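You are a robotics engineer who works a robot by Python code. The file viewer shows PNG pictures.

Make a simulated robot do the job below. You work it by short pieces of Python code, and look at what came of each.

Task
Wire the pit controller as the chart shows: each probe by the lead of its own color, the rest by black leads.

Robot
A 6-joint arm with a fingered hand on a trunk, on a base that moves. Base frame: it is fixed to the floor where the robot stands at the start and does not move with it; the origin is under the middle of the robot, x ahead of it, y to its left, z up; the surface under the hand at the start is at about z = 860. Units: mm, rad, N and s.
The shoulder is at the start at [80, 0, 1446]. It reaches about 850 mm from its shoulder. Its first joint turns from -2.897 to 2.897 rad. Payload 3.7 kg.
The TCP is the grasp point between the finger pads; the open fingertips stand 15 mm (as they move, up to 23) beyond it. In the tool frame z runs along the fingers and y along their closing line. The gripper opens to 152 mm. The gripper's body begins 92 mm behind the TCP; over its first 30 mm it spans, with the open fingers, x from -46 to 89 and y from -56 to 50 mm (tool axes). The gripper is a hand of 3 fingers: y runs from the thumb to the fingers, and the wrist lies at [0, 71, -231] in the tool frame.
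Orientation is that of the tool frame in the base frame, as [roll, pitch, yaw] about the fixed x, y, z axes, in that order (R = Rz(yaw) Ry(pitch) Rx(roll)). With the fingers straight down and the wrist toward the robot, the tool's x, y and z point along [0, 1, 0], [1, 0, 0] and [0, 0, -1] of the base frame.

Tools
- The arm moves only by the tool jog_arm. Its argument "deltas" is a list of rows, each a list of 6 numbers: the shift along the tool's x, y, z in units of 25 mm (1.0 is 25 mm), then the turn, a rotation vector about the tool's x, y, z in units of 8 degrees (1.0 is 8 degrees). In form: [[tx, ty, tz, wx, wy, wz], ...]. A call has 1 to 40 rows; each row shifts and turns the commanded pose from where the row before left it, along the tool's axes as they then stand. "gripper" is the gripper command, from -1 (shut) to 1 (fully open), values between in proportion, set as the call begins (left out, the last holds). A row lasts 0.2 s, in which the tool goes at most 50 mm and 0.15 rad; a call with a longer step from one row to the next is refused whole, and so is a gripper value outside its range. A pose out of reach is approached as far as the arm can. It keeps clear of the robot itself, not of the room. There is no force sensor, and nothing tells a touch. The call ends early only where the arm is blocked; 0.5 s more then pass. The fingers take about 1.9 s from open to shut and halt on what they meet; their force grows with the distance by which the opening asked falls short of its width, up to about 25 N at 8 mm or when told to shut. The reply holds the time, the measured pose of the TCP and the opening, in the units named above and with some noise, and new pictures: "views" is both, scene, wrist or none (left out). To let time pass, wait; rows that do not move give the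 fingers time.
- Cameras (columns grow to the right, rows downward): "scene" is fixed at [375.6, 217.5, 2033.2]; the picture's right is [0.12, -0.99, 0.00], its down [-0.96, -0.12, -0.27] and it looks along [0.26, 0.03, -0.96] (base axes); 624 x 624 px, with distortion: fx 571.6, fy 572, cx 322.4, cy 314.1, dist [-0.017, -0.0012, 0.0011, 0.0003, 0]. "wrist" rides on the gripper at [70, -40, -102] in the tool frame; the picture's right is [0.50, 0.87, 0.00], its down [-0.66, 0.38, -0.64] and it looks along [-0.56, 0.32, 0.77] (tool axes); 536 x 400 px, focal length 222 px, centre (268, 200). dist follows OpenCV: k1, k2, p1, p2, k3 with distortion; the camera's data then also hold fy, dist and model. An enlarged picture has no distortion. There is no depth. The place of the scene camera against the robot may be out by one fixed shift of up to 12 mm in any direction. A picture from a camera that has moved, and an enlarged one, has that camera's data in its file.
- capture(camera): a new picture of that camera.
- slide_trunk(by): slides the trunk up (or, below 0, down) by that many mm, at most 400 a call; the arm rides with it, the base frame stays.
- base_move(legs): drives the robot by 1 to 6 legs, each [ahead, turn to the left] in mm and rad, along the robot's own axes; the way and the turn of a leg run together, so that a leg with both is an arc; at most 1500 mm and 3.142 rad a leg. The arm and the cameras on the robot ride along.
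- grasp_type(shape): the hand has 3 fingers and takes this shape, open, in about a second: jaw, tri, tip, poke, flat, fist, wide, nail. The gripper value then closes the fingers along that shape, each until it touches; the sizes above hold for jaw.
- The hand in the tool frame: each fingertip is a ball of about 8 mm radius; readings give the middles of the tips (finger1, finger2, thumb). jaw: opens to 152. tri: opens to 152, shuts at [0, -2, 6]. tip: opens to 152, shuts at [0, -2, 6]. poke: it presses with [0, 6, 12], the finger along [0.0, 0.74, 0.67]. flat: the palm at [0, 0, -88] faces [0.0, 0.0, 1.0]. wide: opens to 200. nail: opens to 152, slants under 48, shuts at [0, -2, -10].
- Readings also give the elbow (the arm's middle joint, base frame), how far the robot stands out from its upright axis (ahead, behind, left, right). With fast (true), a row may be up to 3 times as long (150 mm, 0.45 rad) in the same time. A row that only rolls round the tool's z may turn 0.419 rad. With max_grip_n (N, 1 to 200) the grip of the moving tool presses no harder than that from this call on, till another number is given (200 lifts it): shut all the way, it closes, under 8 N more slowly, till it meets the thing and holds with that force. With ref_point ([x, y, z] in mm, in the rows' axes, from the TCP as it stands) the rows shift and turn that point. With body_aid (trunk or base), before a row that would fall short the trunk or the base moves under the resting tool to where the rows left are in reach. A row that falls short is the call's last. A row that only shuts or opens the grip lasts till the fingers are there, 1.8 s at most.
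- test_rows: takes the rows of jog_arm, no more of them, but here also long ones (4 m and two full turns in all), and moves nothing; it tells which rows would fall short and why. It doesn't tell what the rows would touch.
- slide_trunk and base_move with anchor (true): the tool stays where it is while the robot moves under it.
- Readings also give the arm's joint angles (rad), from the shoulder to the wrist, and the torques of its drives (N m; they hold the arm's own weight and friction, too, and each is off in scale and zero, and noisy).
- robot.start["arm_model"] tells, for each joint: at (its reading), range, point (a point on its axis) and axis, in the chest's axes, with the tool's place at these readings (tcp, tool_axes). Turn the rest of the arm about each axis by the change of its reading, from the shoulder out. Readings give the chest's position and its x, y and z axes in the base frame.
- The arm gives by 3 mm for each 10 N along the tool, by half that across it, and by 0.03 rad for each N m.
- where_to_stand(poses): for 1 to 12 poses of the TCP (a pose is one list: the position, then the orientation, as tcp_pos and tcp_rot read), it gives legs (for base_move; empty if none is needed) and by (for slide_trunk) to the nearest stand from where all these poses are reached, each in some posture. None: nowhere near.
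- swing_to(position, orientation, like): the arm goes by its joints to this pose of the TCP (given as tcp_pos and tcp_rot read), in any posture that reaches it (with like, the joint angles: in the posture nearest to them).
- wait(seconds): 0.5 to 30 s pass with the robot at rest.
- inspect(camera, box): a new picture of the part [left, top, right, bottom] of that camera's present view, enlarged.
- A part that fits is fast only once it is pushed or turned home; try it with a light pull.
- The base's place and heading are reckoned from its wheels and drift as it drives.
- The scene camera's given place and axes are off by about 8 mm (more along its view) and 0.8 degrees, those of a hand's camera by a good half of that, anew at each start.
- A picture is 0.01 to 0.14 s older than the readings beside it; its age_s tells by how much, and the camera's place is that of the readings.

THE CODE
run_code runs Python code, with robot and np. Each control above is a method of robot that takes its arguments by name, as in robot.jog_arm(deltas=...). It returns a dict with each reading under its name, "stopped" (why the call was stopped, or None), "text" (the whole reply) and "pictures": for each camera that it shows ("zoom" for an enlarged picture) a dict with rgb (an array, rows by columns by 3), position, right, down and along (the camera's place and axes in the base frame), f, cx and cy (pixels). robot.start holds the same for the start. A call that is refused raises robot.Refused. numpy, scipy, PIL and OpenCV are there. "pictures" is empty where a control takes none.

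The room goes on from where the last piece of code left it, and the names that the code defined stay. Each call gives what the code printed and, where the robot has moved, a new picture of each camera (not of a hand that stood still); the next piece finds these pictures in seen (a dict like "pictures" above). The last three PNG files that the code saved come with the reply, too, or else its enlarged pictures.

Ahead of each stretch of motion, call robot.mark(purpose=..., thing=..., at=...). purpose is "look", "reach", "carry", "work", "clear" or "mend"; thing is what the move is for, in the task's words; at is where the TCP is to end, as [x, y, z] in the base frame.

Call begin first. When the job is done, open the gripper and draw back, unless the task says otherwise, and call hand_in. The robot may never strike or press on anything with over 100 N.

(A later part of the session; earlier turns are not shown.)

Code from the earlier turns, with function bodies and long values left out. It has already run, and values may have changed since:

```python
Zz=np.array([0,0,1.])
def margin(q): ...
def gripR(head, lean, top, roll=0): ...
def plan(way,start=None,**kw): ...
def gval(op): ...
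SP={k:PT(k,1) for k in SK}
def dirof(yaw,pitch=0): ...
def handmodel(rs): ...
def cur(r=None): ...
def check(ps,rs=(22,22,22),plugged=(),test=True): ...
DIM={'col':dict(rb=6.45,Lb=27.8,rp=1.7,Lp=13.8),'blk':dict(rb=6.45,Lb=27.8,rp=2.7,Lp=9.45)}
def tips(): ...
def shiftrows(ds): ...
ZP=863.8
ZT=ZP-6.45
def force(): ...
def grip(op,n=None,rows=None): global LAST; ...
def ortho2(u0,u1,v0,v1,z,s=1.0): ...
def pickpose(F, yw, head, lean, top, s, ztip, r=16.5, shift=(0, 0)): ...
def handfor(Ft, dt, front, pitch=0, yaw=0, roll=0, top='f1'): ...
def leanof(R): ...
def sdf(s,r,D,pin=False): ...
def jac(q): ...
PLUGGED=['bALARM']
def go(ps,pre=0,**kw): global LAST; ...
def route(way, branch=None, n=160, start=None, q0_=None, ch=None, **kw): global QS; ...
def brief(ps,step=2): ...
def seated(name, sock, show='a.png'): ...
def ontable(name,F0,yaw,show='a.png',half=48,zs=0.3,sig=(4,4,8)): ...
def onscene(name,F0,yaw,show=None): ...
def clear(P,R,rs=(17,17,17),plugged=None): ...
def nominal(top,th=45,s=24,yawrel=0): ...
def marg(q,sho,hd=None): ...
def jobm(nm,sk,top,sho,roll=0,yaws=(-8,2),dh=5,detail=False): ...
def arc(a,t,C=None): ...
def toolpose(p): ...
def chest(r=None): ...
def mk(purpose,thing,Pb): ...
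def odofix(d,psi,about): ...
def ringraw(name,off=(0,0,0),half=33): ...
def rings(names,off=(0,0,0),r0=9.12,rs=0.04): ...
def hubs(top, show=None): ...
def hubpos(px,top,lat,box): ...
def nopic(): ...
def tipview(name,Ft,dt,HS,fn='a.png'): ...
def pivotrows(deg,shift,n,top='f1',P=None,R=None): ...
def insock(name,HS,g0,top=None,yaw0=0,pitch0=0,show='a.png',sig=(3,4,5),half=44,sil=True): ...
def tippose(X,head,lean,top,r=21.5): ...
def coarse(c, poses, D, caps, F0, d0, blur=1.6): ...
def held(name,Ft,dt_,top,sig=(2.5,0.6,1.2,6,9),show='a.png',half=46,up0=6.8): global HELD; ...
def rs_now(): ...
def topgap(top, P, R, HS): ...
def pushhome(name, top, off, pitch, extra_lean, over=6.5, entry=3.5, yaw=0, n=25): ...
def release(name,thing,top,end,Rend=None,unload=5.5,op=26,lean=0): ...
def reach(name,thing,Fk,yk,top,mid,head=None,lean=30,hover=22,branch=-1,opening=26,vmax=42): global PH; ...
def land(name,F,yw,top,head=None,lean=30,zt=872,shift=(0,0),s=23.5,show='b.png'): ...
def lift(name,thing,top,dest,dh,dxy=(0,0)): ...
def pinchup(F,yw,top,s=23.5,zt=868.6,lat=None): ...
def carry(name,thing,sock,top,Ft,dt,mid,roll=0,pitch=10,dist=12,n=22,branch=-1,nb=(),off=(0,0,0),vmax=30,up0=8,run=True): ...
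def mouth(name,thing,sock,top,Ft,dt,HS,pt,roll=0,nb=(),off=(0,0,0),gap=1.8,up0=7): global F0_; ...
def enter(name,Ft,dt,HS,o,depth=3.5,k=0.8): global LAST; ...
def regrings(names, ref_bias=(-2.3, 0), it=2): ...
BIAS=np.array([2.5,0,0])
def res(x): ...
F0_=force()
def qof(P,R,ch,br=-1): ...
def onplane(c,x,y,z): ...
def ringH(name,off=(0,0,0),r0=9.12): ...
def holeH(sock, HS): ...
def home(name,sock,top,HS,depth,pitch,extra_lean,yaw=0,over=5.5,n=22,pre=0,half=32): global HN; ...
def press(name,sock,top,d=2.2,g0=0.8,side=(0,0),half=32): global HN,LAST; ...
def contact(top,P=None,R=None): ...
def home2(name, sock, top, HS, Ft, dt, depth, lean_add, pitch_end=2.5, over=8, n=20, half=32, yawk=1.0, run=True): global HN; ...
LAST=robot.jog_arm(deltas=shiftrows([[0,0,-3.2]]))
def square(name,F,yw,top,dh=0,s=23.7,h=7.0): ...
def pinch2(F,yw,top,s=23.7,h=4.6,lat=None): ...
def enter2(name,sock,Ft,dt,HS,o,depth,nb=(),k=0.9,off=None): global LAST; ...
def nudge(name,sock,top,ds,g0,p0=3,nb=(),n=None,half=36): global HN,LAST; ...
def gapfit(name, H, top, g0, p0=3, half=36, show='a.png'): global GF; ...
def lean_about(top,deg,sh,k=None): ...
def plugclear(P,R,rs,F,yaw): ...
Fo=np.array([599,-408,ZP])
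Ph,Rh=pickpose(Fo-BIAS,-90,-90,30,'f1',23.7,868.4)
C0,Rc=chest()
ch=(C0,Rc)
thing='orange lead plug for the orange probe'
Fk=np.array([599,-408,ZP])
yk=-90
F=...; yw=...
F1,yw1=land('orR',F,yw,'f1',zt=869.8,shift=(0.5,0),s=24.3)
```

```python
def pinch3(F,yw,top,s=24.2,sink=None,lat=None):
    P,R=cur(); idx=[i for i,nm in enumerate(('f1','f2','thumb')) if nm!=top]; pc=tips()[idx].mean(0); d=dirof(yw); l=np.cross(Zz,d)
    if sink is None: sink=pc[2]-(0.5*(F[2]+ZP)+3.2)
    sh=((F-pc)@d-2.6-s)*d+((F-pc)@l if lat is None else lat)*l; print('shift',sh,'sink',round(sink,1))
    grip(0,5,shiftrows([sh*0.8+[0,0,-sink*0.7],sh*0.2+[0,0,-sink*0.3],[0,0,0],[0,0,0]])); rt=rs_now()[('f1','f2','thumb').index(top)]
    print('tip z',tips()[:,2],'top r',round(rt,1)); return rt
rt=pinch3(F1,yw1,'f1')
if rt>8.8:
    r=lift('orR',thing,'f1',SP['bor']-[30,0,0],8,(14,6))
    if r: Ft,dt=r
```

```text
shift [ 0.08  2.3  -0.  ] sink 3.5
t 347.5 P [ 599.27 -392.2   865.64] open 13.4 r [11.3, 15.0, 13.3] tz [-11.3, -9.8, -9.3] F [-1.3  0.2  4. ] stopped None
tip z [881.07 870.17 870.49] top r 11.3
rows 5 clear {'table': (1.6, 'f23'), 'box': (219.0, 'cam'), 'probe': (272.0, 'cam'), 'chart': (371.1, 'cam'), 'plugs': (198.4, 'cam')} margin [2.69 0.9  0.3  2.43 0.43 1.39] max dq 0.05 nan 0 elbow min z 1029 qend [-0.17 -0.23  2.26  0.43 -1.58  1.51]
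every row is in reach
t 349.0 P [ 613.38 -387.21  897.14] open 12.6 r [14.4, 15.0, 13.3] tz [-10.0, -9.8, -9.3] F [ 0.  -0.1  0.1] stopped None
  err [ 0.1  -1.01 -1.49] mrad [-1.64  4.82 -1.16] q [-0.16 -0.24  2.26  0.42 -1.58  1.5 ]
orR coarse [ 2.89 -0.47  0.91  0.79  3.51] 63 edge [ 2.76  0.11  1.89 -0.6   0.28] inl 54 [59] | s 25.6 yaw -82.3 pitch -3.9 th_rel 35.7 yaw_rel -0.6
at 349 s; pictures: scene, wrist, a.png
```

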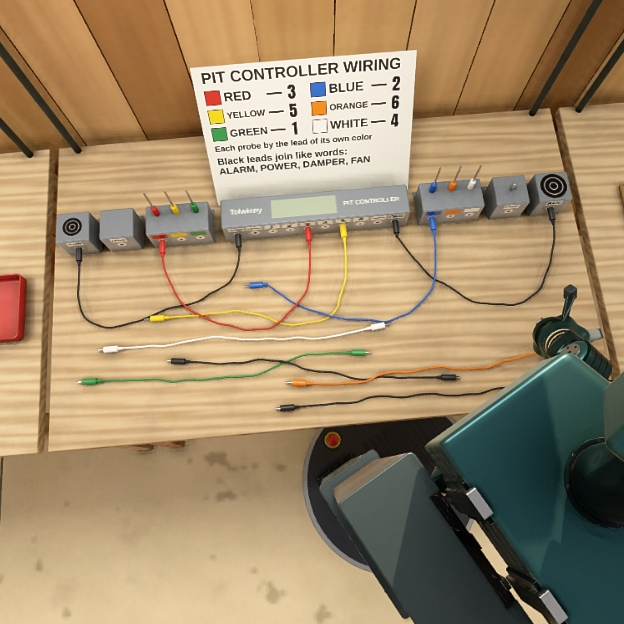

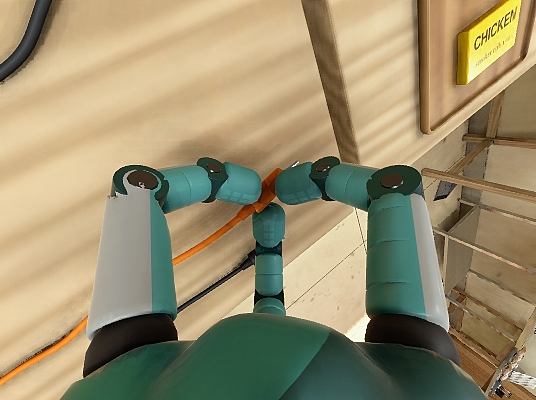

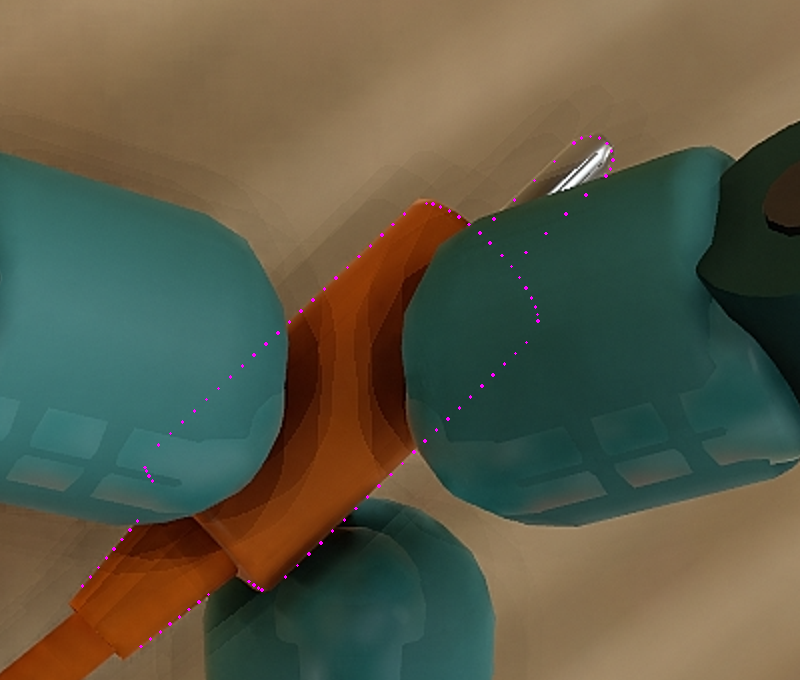

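```python
r=carry('orR',thing,'bor','f1',Ft,dt,[([670,-365,930],None),([765,-290,940],None),([822,-222,915],None)],roll=25,pitch=6,n=18,nb=('bwh',),up0=5.7,dist=14)
if r: Ft,dt,HS=r
```

```text
pre [ 868.63 -192.24  895.45] 48.1
[(613, -387, 897, 32), (635, -380, 913, 34), (680, -360, 932, 38), (730, -322, 938, 44), (785, -267, 936, 49), (836, -208, 904, 49), (869, -192, 895, 48)]
rows 18 clear {'table': (13.4, 'f23'), 'box': (14.2, 'f14'), 'probe': (54.6, 'f17'), 'chart': (130.7, 'f13'), 'plugs': (20.8, 'thumb2')} margin [2.32 0.92 0.28 1.77 0.11 1.49] max dq 0.13 nan 0 elbow min z 1026 qend [-0.54  0.26  1.43  1.09 -1.85  0.55]
every row is in reach
t 353.1 P [ 868.93 -192.01  895.78] open 10.0 r [10.0, 13.4, 13.0] tz [-11.4, -9.9, -10.0] F [ 1.7  0.3 -0.5] stopped None
  err [0.3  0.23 0.33] mrad [5.26 2.15 5.12] q [-0.54  0.26  1.43  1.09 -1.85  0.56]
orR coarse [  0.82  -0.32   1.01   1.93 -11.62] 66 edge [  1.17  -0.9    0.28   2.06 -11.56] inl 56 [57] | s 27.5 yaw 7.0 pitch -3.7 th_rel 47.3 yaw_rel 1.4
r [10.  13.4 13. ]
rings [('bor', 120)] off [-0.67  1.26 -0.13  0.  ] sd [0.42 0.21 0.56 8.  ] radii [9.12]
tip-hole [-14.55   2.63  -6.7 ]
top gap at flush by pitch [(0, 51.5, -5.9), (6, 57.2, -2.2), (12, 62.9, 1.4), (18, 68.6, 4.8)]
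at 353 s; pictures: scene, wrist, a.png
```

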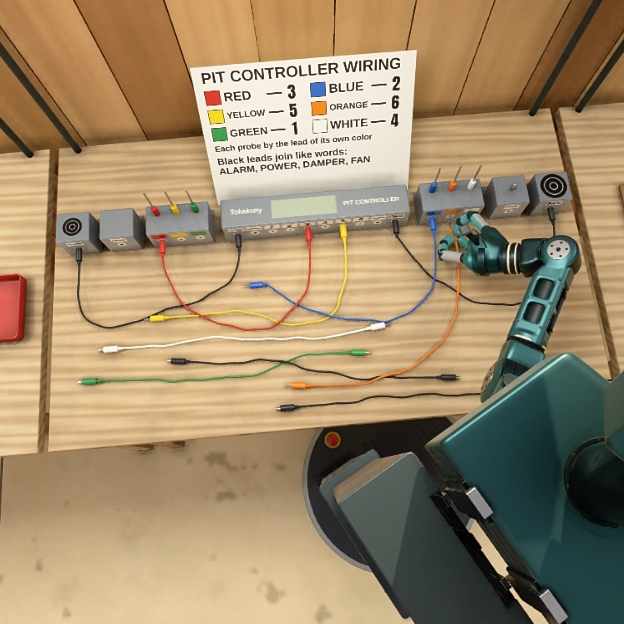

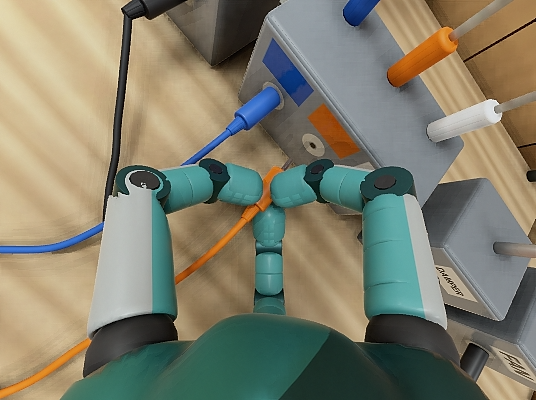

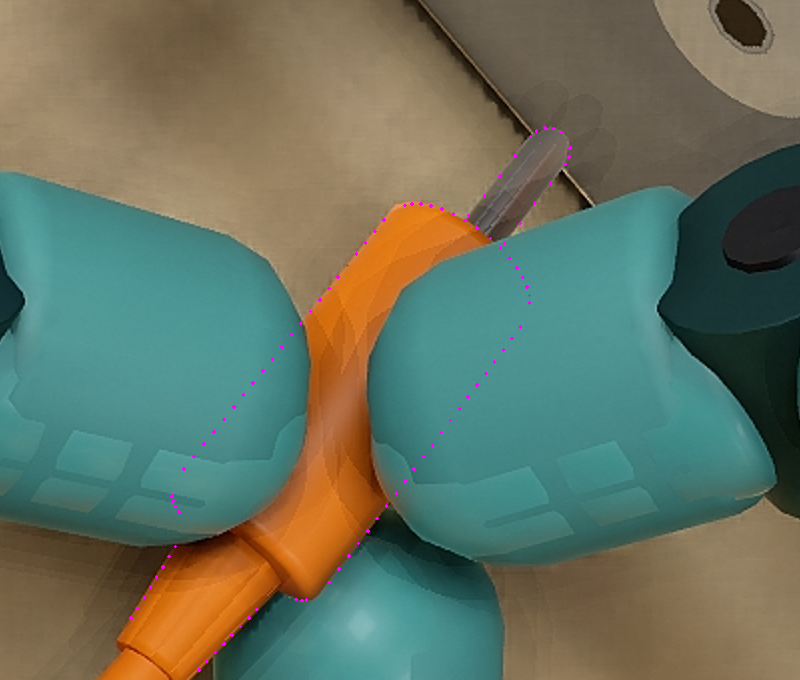

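```python
r=mouth('orR',thing,'bor','f1',Ft,dt,HS,4,roll=25,off=(0,1,0),up0=5.4,gap=2.2)
if r: Ft,dt,HS,o=r
```

```text
rows 6 clear {'table': (10.6, 'f27'), 'box': (11.3, 'f13'), 'probe': (52.7, 'f13'), 'chart': (127.8, 'f13'), 'plugs': (8.6, 'thumb3')} margin [2.31 1.31 1.05 1.73 0.15 2.45] max dq 0.05 nan 0 elbow min z 1038 qend [-0.55  0.17  1.49  1.14 -1.67  0.49]
every row is in reach
t 354.8 P [ 880.66 -191.98  898.51] open 10.0 r [10.0, 13.4, 13.0] tz [-11.4, -9.9, -10.0] F [-0.1 -0.3 -0.4] stopped None
  err [ 0.08 -0.94  0.17] mrad [-9.48 -5.   -4.5 ] q [-0.55  0.17  1.5   1.13 -1.66  0.49]
orR coarse [-0.04 -0.48  0.25 -0.83 -0.73] 66 edge [-0.04 -0.89  0.2   0.44  0.12] inl 53 [55] | s 27.4 yaw 0.1 pitch 4.6 th_rel 47.2 yaw_rel 1.9
rings [('bor', 97)] off [ 0.03  0.12 -0.28  0.  ] sd [0.52 0.24 0.67 8.  ] radii [9.12]
tip-hole [-2.89  0.29  0.65] across the view 0.12 top gap now 13.4
at 355 s; pictures: scene, wrist, a.png
```

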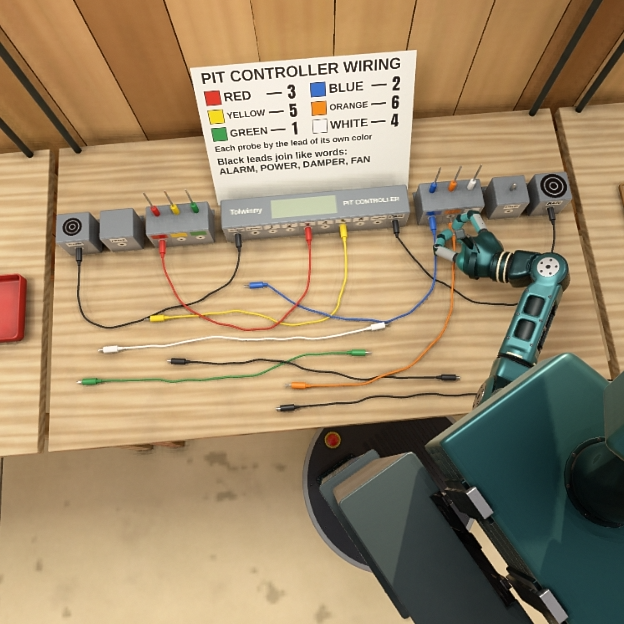

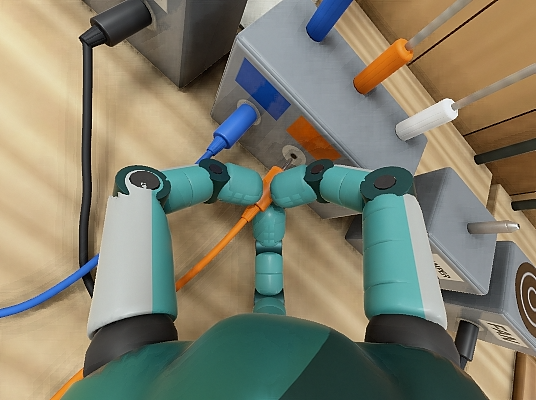

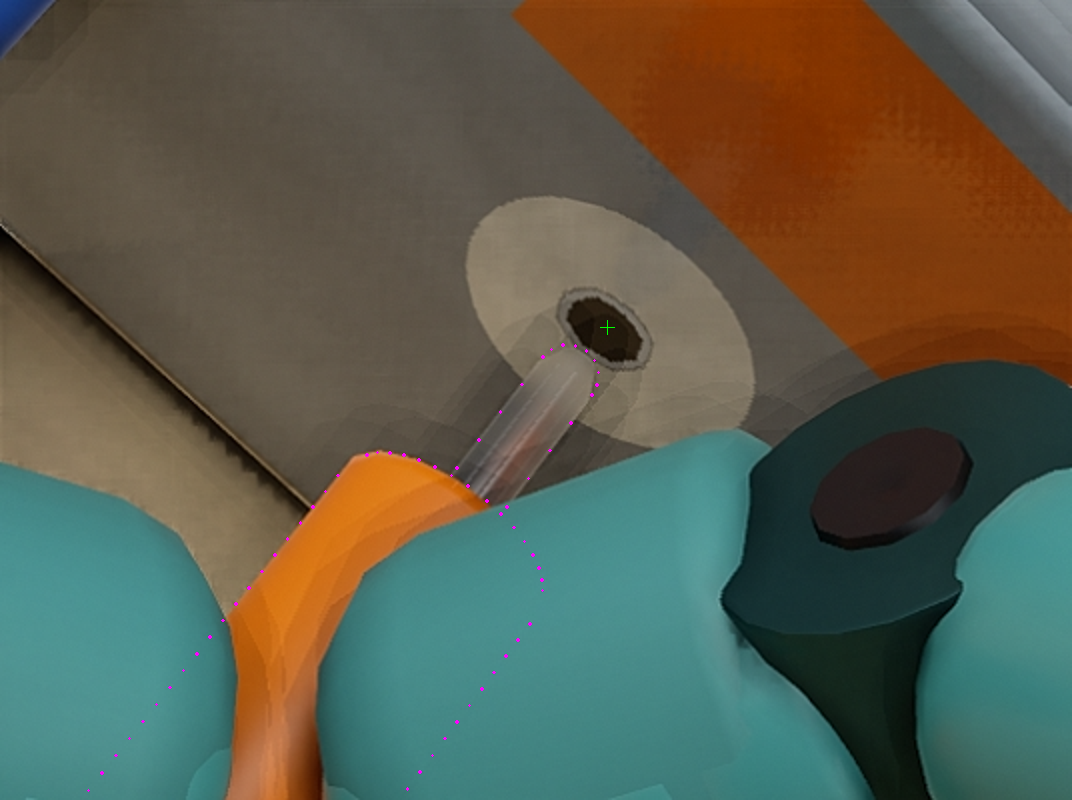

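```python
HS,o=enter2('orR','bor',Ft,dt,HS,o,5.5,k=0.4); HN=HS
x=gapfit('orR',HN,'f1',13.8-o[0],4,show='b.png')
```

```text
rings [('bor', 73)] off [ 0.53  0.65 -0.6   0.  ] sd [0.62 0.26 0.88 8.  ] radii [9.12]
dF [-2.3   0.42 -1.69] tip-hole [ 4.2  -0.37  0.99] r [10.  13.4 13. ]
orR gap 9.5 yaw 1.2 pitch 3.4 44 [46] tips [[-17.8, -6.4, 17.4], [-28.0, -11.0, 0.8], [-27.2, 9.9, 10.3]] top gap 6.2 lean 55.1
at 356 s; pictures: scene, wrist, a.png, b.png
```

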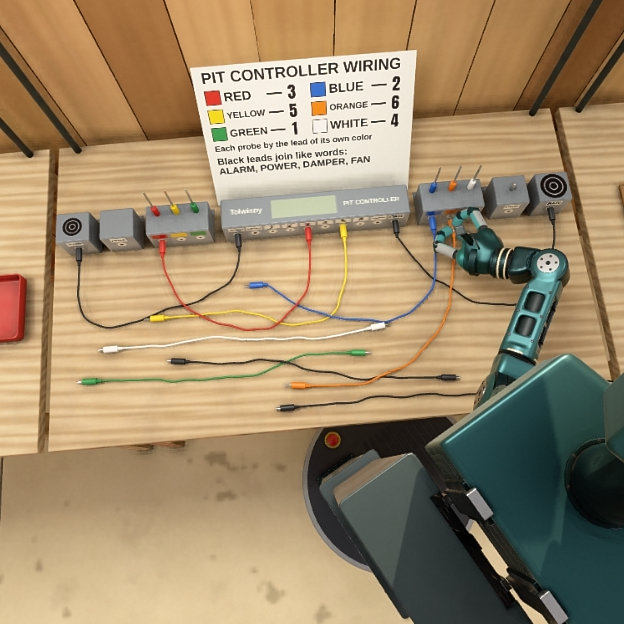

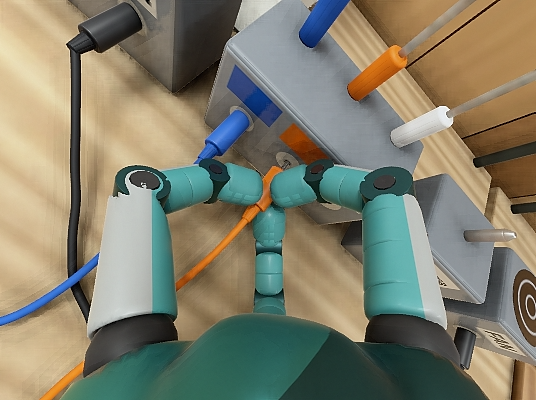

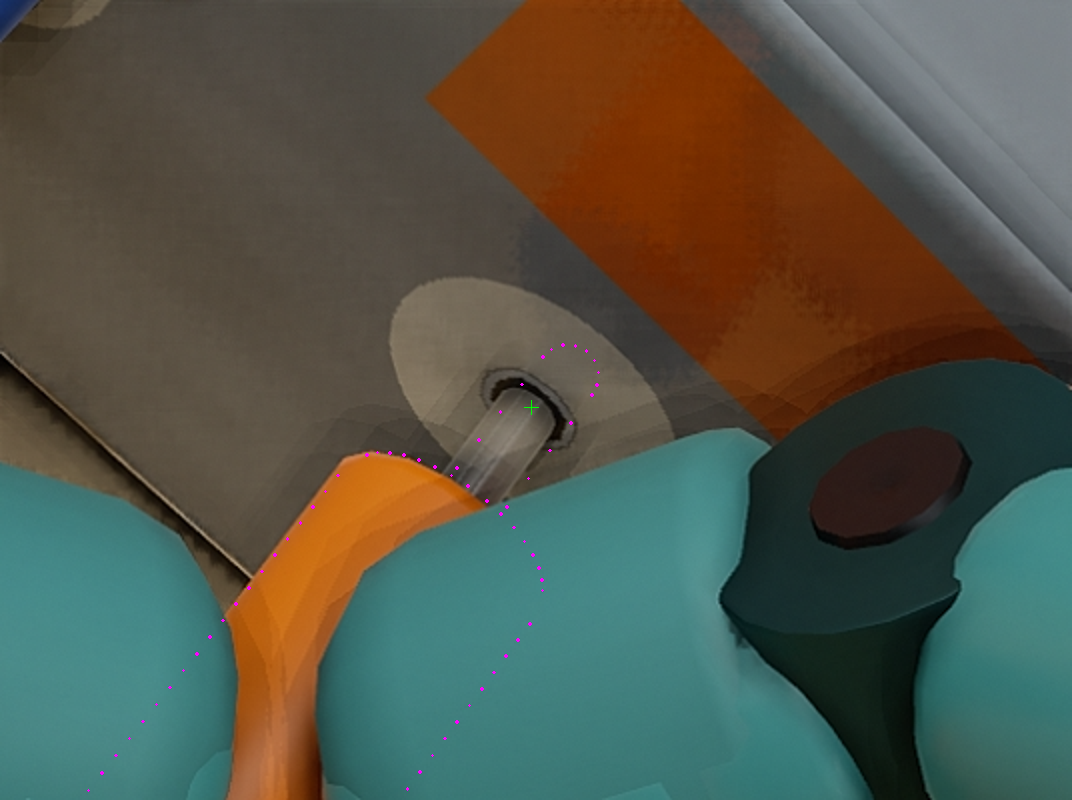

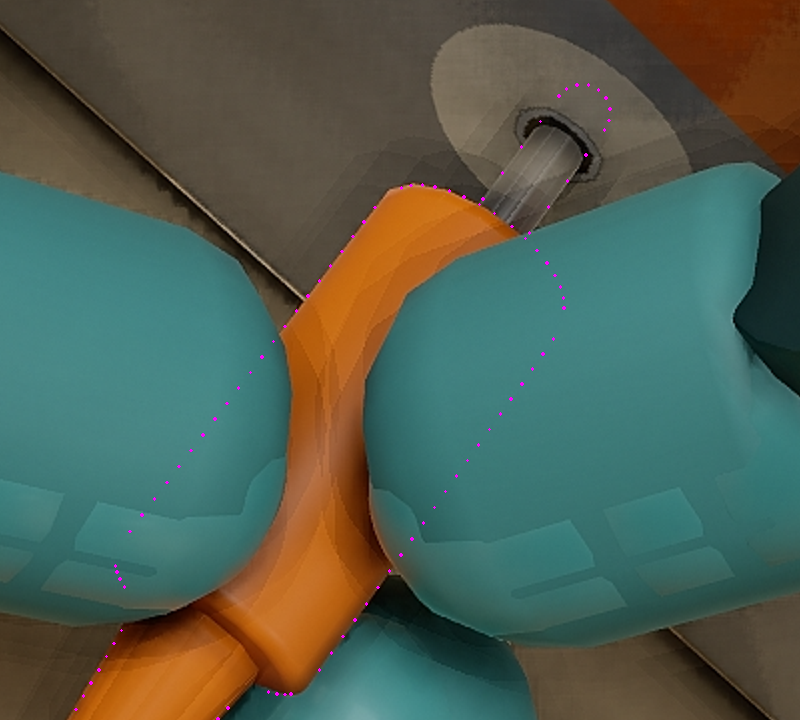

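```python
def home3(name,sock,top,gap,lean_add,pitch_end=2.5,over=6.5,n=22,first=3.5,yawk=0.8,run=True):
    # GF holds the plug in the hand; level it, lean about the pinch while pushing, then push the rest
    global HN
    Ft,dt=GF; P,R=cur(); F=P+R@Ft; d=R@dt; Cp=contact(top); arm=(F-Cp)@d+gap
    ps=lean_about(top,lean_add,[first,arm*d[1]*yawk,arm*(d[2]-np.sin(np.radians(pitch_end)))]); Pe,Re=ps[-1]
    rest=gap-first+over; m=int(np.ceil(rest/3.2)); ps+=[(Pe+[rest*(i+1)/m,0,0],Re) for i in range(m)]; Pf=Pe+[gap-first,0,0]
    print('lean',leanof(Re),'top gap at flush',topgap(top,Pf,Re,HN),'clear at flush',clear(Pf-(HN-SP[sock]+BIAS),Re,rs_now()))
    if not check(ps,rs_now()) or not run: return None
    go(ps,max_grip_n=n); print('dF',force()-F0_); HN=holeH(sock,HN); return gapfit(name,HN,top,2.5,2)
x=home3('orR','bor','f1',x[0],8)
```

```text
lean 62.1 top gap at flush 2.1 clear at flush {'table': (6.5, 'f27'), 'box': (2.4, 'f13'), 'probe': (44.3, 'f13'), 'chart': (121.4, 'thumb0'), 'plugs': (0.4, 'thumb3')}
rows 7 clear {'table': (5.9, 'f27'), 'box': (-7.1, 'f13'), 'probe': (34.9, 'f13'), 'chart': (112.6, 'thumb1'), 'plugs': (-4.0, 'thumb3')} margin [2.29 1.29 1.1  1.68 0.35 2.52] max dq 0.05 nan 0 elbow min z 1035 qend [-0.58  0.17  1.42  1.18 -1.51  0.35]
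every row is in reach
t 358.0 P [ 897.91 -190.49  898.73] open 10.5 r [9.4, 13.9, 13.0] tz [-11.8, -11.3, -10.7] F [-11.4  -1.    2.3] stopped None
  err [-5.91  1.24 -0.48] mrad [-1.24 -0.24  0.25] q [-0.57  0.15  1.45  1.18 -1.52  0.36]
dF [-11.23  -0.71   2.64]
ring inl 51 r 9.17 moved [-0.19  0.84 -1.48]
orR gap 1.2 yaw 0.2 pitch 1.8 44 [46] tips [[-19.3, -6.3, 16.6], [-27.6, -11.1, -0.6], [-26.9, 10.4, 8.5]] top gap 1.8 lean 62.1
at 358 s; pictures: scene, wrist, a.png
```

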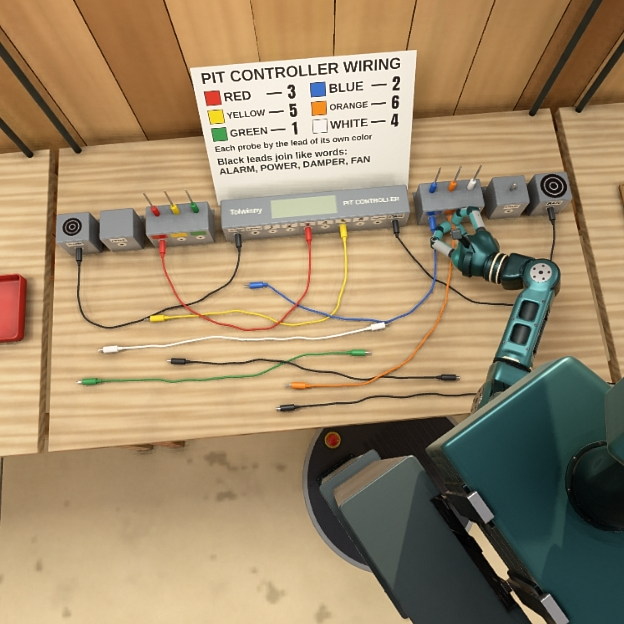

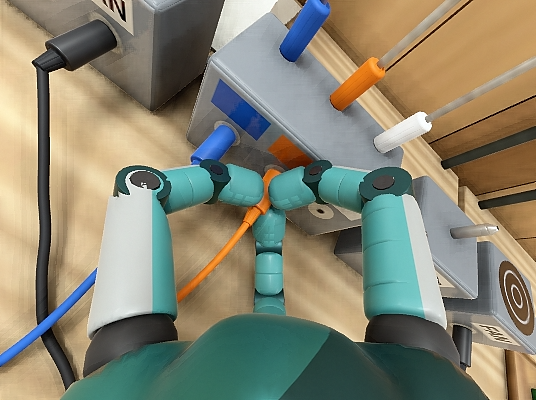

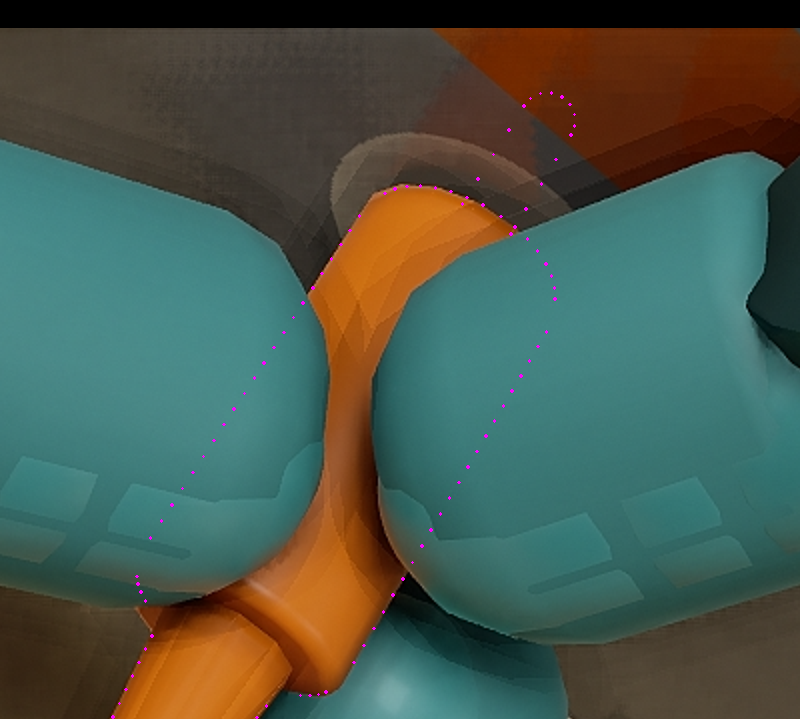

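```python
x=nudge('orR','bor','f1',[[3.4,0,0.3]],2,2)
```

```text
t 358.7 P [ 900.36 -191.56  899.06] open 10.6 r [9.4, 13.9, 13.0] tz [-11.8, -11.3, -10.7] F [-18.6  -2.2   2.5] stopped None
dF [-18.44  -1.85   2.87]
ring inl 51 r 8.97 moved [ 2.7  -0.78  1.09]
orR gap 0.0 yaw 1.0 pitch 4.6 45 [46] tips [[-18.5, -6.3, 17.1], [-27.7, -10.9, 0.3], [-26.3, 10.5, 9.4]] top gap 0.7 lean 62.3
at 359 s; pictures: scene, wrist, a.png
```

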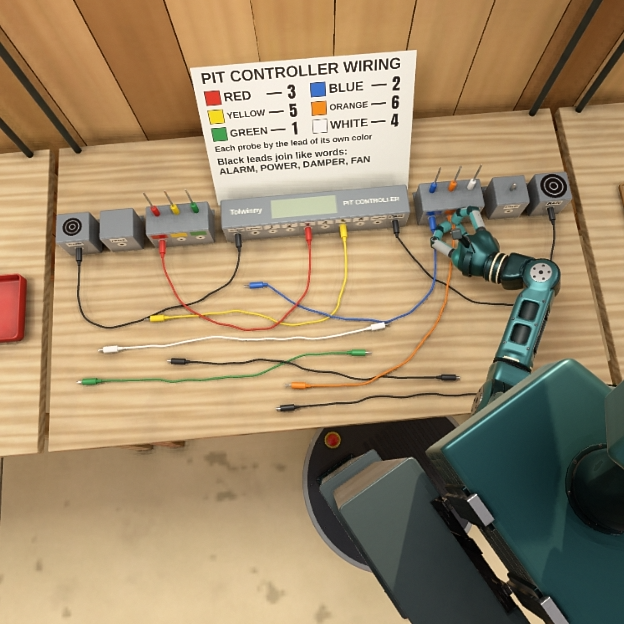

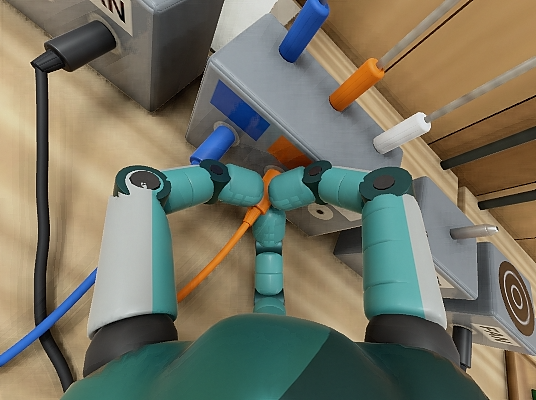

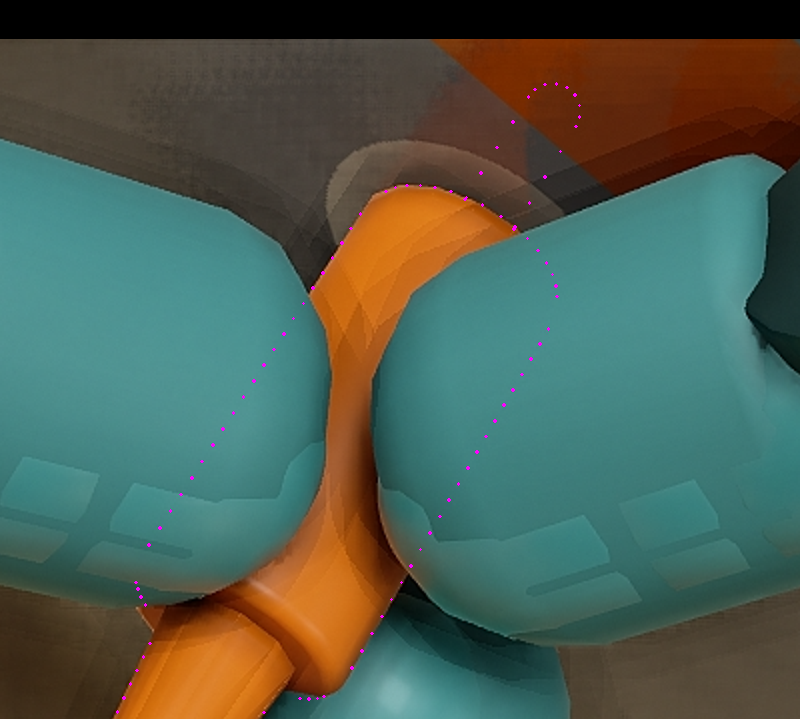

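```python
def release2(name,thing,top,end,Rend=None,unload=None,op=21,back=(-22,0,4),lean=0):
    global LAST
    f=-(force()-F0_)[0]; unload=0.42*f if unload is None else unload
    P,R=cur(); mk('clear',thing,P+np.array(end,float))
    LAST=robot.jog_arm(deltas=shiftrows([[-unload,0,0]])); print('unload',round(unload,1),'dF',force()-F0_)
    P,R=cur(); P1,R1=lean_about(top,lean,back,1)[-1]; Rend=R1 if Rend is None else Rend
    ps=plan([(P1,R1),(P+np.array(end,float),Rend)],vmax=22,v0=7,v1=8,acc=6); brief(ps,1)
    if check(ps,(18,18,18)): go(ps,gripper=gval(op),max_grip_n=200)
release2('orR',thing,'f1',[-58,0,40],gripR(-4,52,'f1',14),back=(-24,-1,5))
PLUGGED.append('bor'); seated('orR','bor')
im=ortho2(500,960,-480,420,ZT+3,1.7); im.save('b.png')
```

```text
unload 7.7 dF [-3.5  -0.58  1.02]
[(900, -191, 901, 62), (892, -192, 902, 62), (879, -192, 904, 62), (864, -192, 911, 62), (851, -192, 923, 58), (844, -192, 933, 55), (842, -191, 941, 53)]
rows 6 clear {'table': (6.0, 'f27'), 'box': (-7.0, 'f13'), 'probe': (35.7, 'f13'), 'chart': (115.3, 'thumb0'), 'plugs': (-3.3, 'thumb3')} margin [2.27 1.16 0.63 1.68 0.31 2.32] max dq 0.14 nan 0 elbow min z 1027 qend [-0.59  0.01  1.93  0.97 -1.69  0.68]
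every row is in reach
t 361.1 P [ 842.22 -191.62  939.03] open 21.0 r [17.8, 18.5, 17.7] tz [-10.6, -9.6, -10.1] F [-0.4  0.4  0.2] stopped None
  err [ 0.53 -0.13 -1.5 ] mrad [ 4.35 -1.66 -3.28] q [-0.58  0.01  1.93  0.97 -1.69  0.68]
at 361 s; pictures: scene, wrist, a.png, b.png
```

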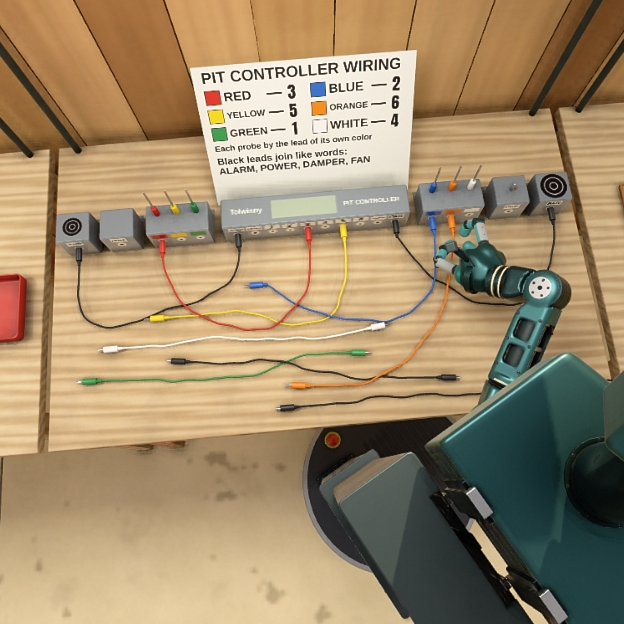

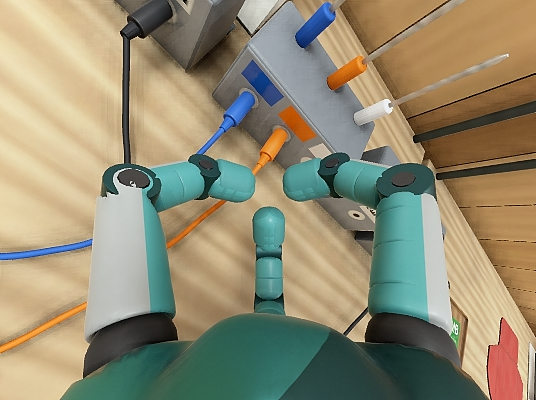

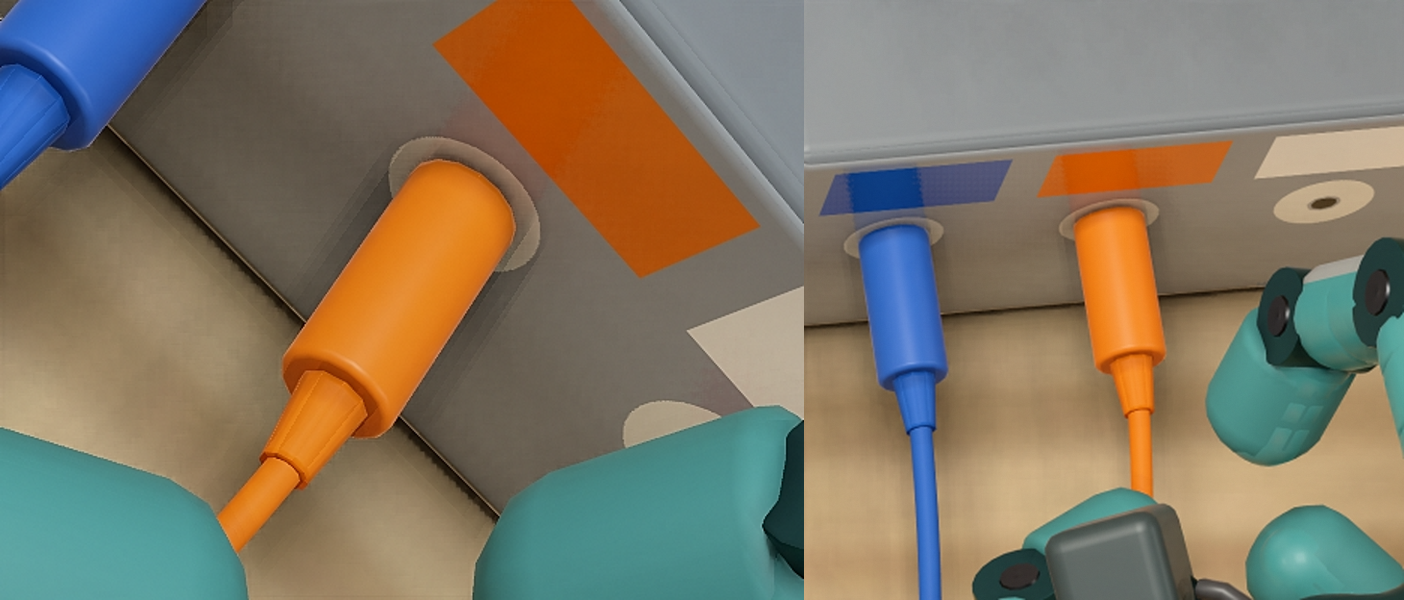

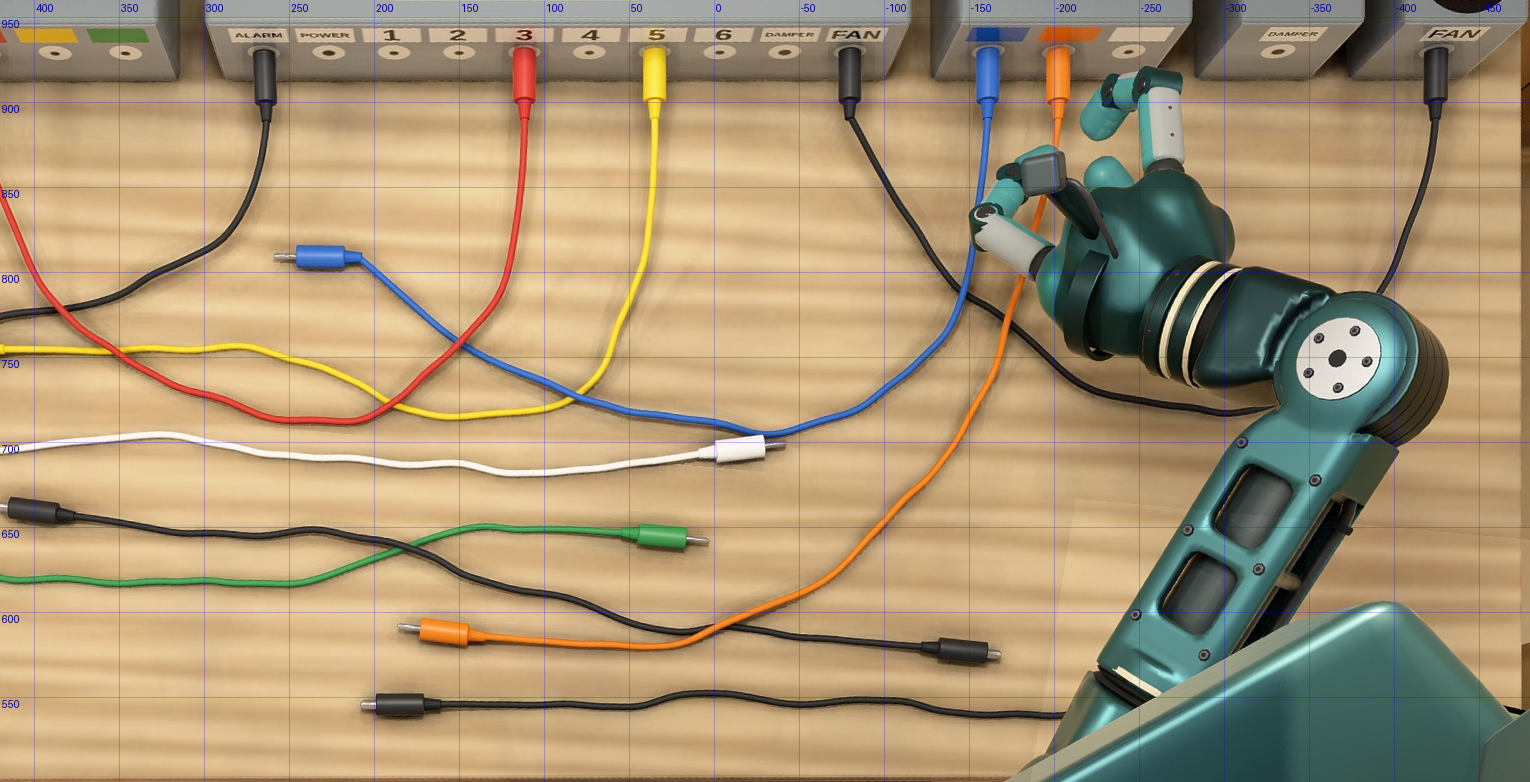

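```python
Fk,yk=onscene('whR',(697,-29),-85,show='a.png'); Fg,yg=onscene('grR',(644,17),-94)
C0,Rc=chest(); ch=(C0,Rc)
for hd in (-85,-80,-75,-70):
  for du in (0,5,10,15):
    X=Fk-26.8*dirof(yk)+[du,0,0]-BIAS; X[2]=868.5; Ph,Rh=tippose(X,hd,30,'f1',20); q=qof(Ph,Rh,ch); q2=qof(Ph+[0,0,25],Rh,ch)
    print(hd,du,plugclear(Ph,Rh,(20,20,20),Fg,yg),None if q is None else np.round(margin(q),2),None if q2 is None else round(margin(q2).min(),2))
S,L=handmodel((20,20,20)); Ph,Rh=tippose([0,0,11.0],0,30,'f1',20); X=Ph+S[:,:3]@Rh.T
print([(l,np.round(x).astype(int).tolist(),r) for l,x,r in zip(L,X,S[:,3]) if l.startswith('f2')])
```

```text
whR scene [697.71 -28.62 -81.98] [483] [214] edge [696.93 -28.49 -83.05] 67 63
grR scene [643.57  16.89 -93.61] [491] [222] edge [642.54  17.01 -95.28] 67 65
-85 0 (-2.9, 'f25') [ 1.02  1.16  0.66  2.41  0.5  -0.08] -0.04
-85 5 (-0.6, 'f25') [ 1.03  1.17  0.68  2.41  0.51 -0.07] -0.03
-85 10 (2.7, 'f25') [ 1.04  1.18  0.69  2.42  0.51 -0.06] -0.02
-85 15 (5.8, 'f26') [ 1.06  1.2   0.7   2.42  0.52 -0.05] -0.01
-80 0 (-2.4, 'f25') [ 1.02  1.14  0.64  2.45  0.53 -0.  ] 0.03
-80 5 (-0.7, 'f25') [1.03 1.15 0.65 2.45 0.54 0.01] 0.04
-80 10 (2.2, 'f25') [1.05 1.16 0.66 2.46 0.54 0.02] 0.05
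-80 15 (4.9, 'f26') [1.06 1.17 0.67 2.46 0.55 0.02] 0.06
-75 0 (-0.1, 'f25') [1.03 1.12 0.61 2.49 0.56 0.08] 0.11
-75 5 (1.0, 'f25') [1.04 1.13 0.62 2.49 0.57 0.09] 0.12
-75 10 (2.5, 'f26') [1.05 1.14 0.63 2.5  0.57 0.1 ] 0.13
-75 15 (4.5, 'f26') [1.06 1.15 0.65 2.5  0.58 0.11] 0.14
-70 0 (3.2, 'f25') [1.03 1.09 0.59 2.53 0.59 0.16] 0.19
-70 5 (3.6, 'f26') [1.05 1.1  0.6  2.54 0.6  0.17] 0.2
-70 10 (4.1, 'f26') [1.06 1.12 0.61 2.54 0.6  0.18] 0.21
-70 15 (5.7, 'f26') [1.07 1.13 0.62 2.55 0.61 0.19] 0.22
[('f20', [0, -17, 11], np.float64(10.0)), ('f21', [-4, -23, 11], np.float64(10.166666666666668)), ('f22', [-8, -29, 10], np.float64(10.333333333333334)), ('f23', [-12, -36, 10], np.float64(10.5)), ('f24', [-18, -40, 15], np.float64(10.875)), ('f25', [-23, -44, 20], np.float64(11.25)), ('f26', [-29, -49, 25], np.float64(11.625)), ('f27', [-35, -53, 30], np.float64(12.0)), ('f28', [-38, -49, 40], np.float64(12.200000000000001)), ('f29', [-41, -45, 50], np.float64(12.399999999999999)), ('f210', [-43, -41, 59], np.float64(12.6)), ('f211', [-46, -36, 69], np.float64(12.8)), ('f2b', [-50, -29, 84], np.float64(17.0))]
at 361 s; pictures: a.png
```

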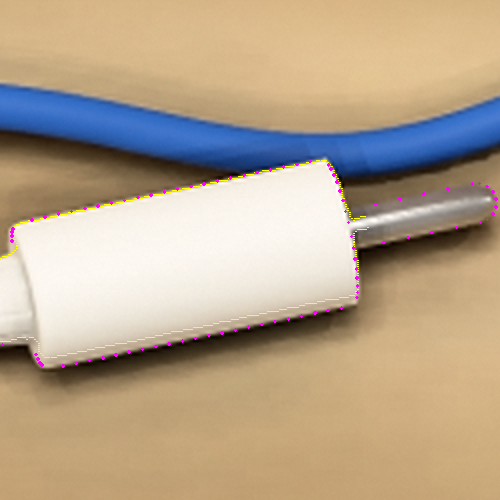

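```python
thing='white lead plug for the white probe'
M=Fk-BIAS-[1.5,0,0]-13*dirof(yk); Ph,Rh=tippose([M[0],M[1],874.3],-73,30,'f1',21.2)
way=[(np.array([790,-140,952.]),None),(Ph+[12,-14,46],Rh),(Ph+[0,0,21],Rh)]
ps=route(way,branch={1:-1,2:-1},vmax=42,v0=8,v1=5,acc=9); brief(ps,2)
if check(ps,(21.2,)*3):
    mk('reach',thing,Ph); go(ps,gripper=gval(26))
    F,yw=ontable('whR',Fk-BIAS,yk)
```

```text
[(842, -192, 939, 53), (835, -185, 942, 50), (818, -168, 948, 43), (795, -145, 952, 38), (772, -120, 950, 35), (748, -92, 943, 33), (719, -57, 926, 31), (699, -33, 900, 30)]
rows 15 clear {'table': (26.6, 'f23'), 'box': (57.3, 'f11'), 'probe': (85.0, 'f13'), 'chart': (154.6, 'f13'), 'plugs': (48.5, 'f20')} margin [1.07 1.1  0.3  1.89 0.32 0.18] max dq 0.2 nan 0 elbow min z 1026 qend [-1.79 -0.05  2.08 -0.34 -1.52  2.82]
every row is in reach
t 364.8 P [695.09 -28.13 893.31] open 25.3 r [19.9, 19.9, 20.6] tz [-10.2, -10.0, -10.1] F [-0.2 -0.1 -0.2] stopped None
  err [-0.38  0.92  1.2 ] mrad [-2.31 -2.73 -4.7 ] q [-1.8  -0.05  2.08 -0.34 -1.52  2.83]
whR sil [693.38 -28.25 -82.77 863.91] [200] [156] edge [693.26 -28.   -83.21 864.  ] 22 22
at 365 s; pictures: scene, wrist, a.png
```

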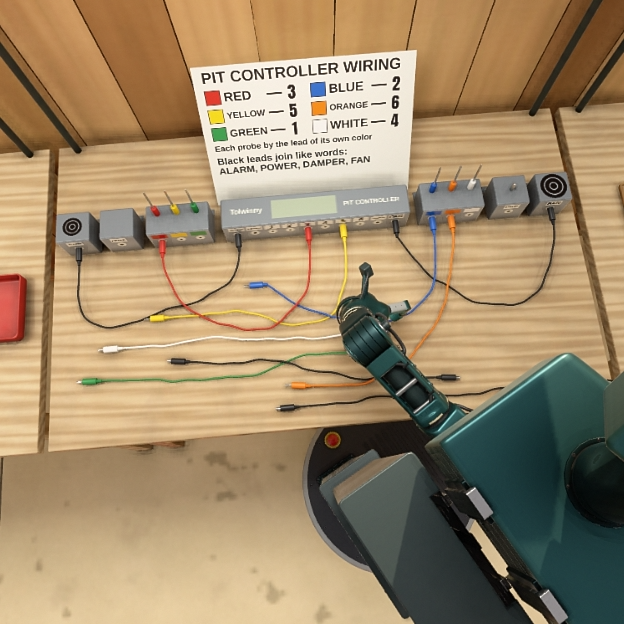

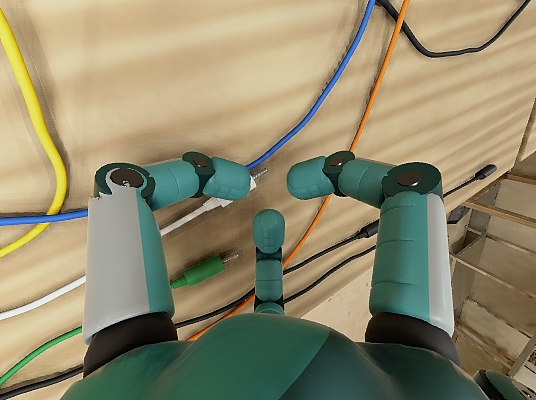

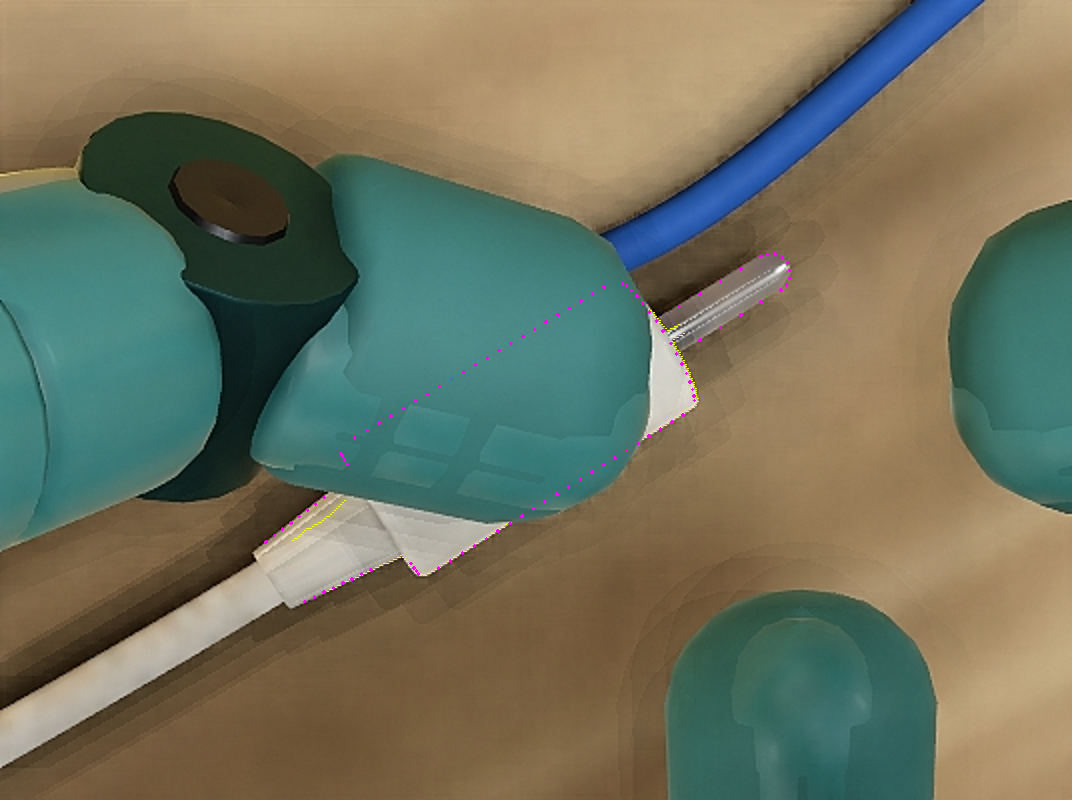

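```python
M=F-12*dirof(yw); Ph,Rh=tippose([M[0],M[1],874.0],-73,30,'f1',20.2); P,R=cur(); print(Ph-P)
ps=plan([(Ph+[0,0,9],Rh),(Ph+[2,0,0.3],Rh),(Ph+[9,1.5,0],Rh),(Ph+[16,3,0],Rh)],vmax=8,v0=5,v1=3,acc=4); brief(ps,1)
if check(ps,(20.2,)*3):
    go(ps); print(tips())
    F1,yw1=ontable('whR',F+[11,1,0],-72,sig=(6,6,20))
    T=tips(); d=dirof(yw1); print('tips',[np.round([(t-F1)@d,(t-F1)@np.cross(Zz,d),t[2]],1).tolist() for t in T])
```

```text
[  0.74  -1.   -22.75]
[(695, -28, 893, 30), (695, -29, 888, 30), (696, -29, 881, 30), (697, -29, 874, 30), (701, -28, 871, 30), (708, -27, 871, 30), (712, -26, 871, 30)]
rows 6 clear {'table': (5.3, 'f23'), 'box': (121.1, 'cam'), 'probe': (216.1, 'cam'), 'chart': (201.3, 'cam'), 'plugs': (112.0, 'cam')} margin [1.06 1.09 0.49 2.52 0.48 0.16] max dq 0.03 nan 0 elbow min z 1025 qend [-1.76 -0.03  1.97 -0.32 -1.43  2.82]
every row is in reach
t 366.3 P [711.57 -25.89 868.97] open 25.3 r [19.9, 21.0, 20.6] tz [-10.2, -10.4, -10.1] F [ 0.   0.6 -0.2] stopped None
  err [-0.27  0.25 -1.59] mrad [-1.05  5.48  2.67] q [-1.76 -0.03  1.96 -0.32 -1.43  2.82]
[[715.33 -37.47 887.77]
 [689.92 -18.02 873.07]
 [724.66  -7.39 872.57]]
whR sil [704.16 -28.15 -82.52 862.81] [504] [249] edge [704.35 -27.92 -82.69 863.17] 55 49
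tips [[10.9, 9.7, 887.8], [-11.7, -13.1, 873.1], [-17.8, 22.8, 872.6]]
at 366 s; pictures: scene, wrist, a.png
```

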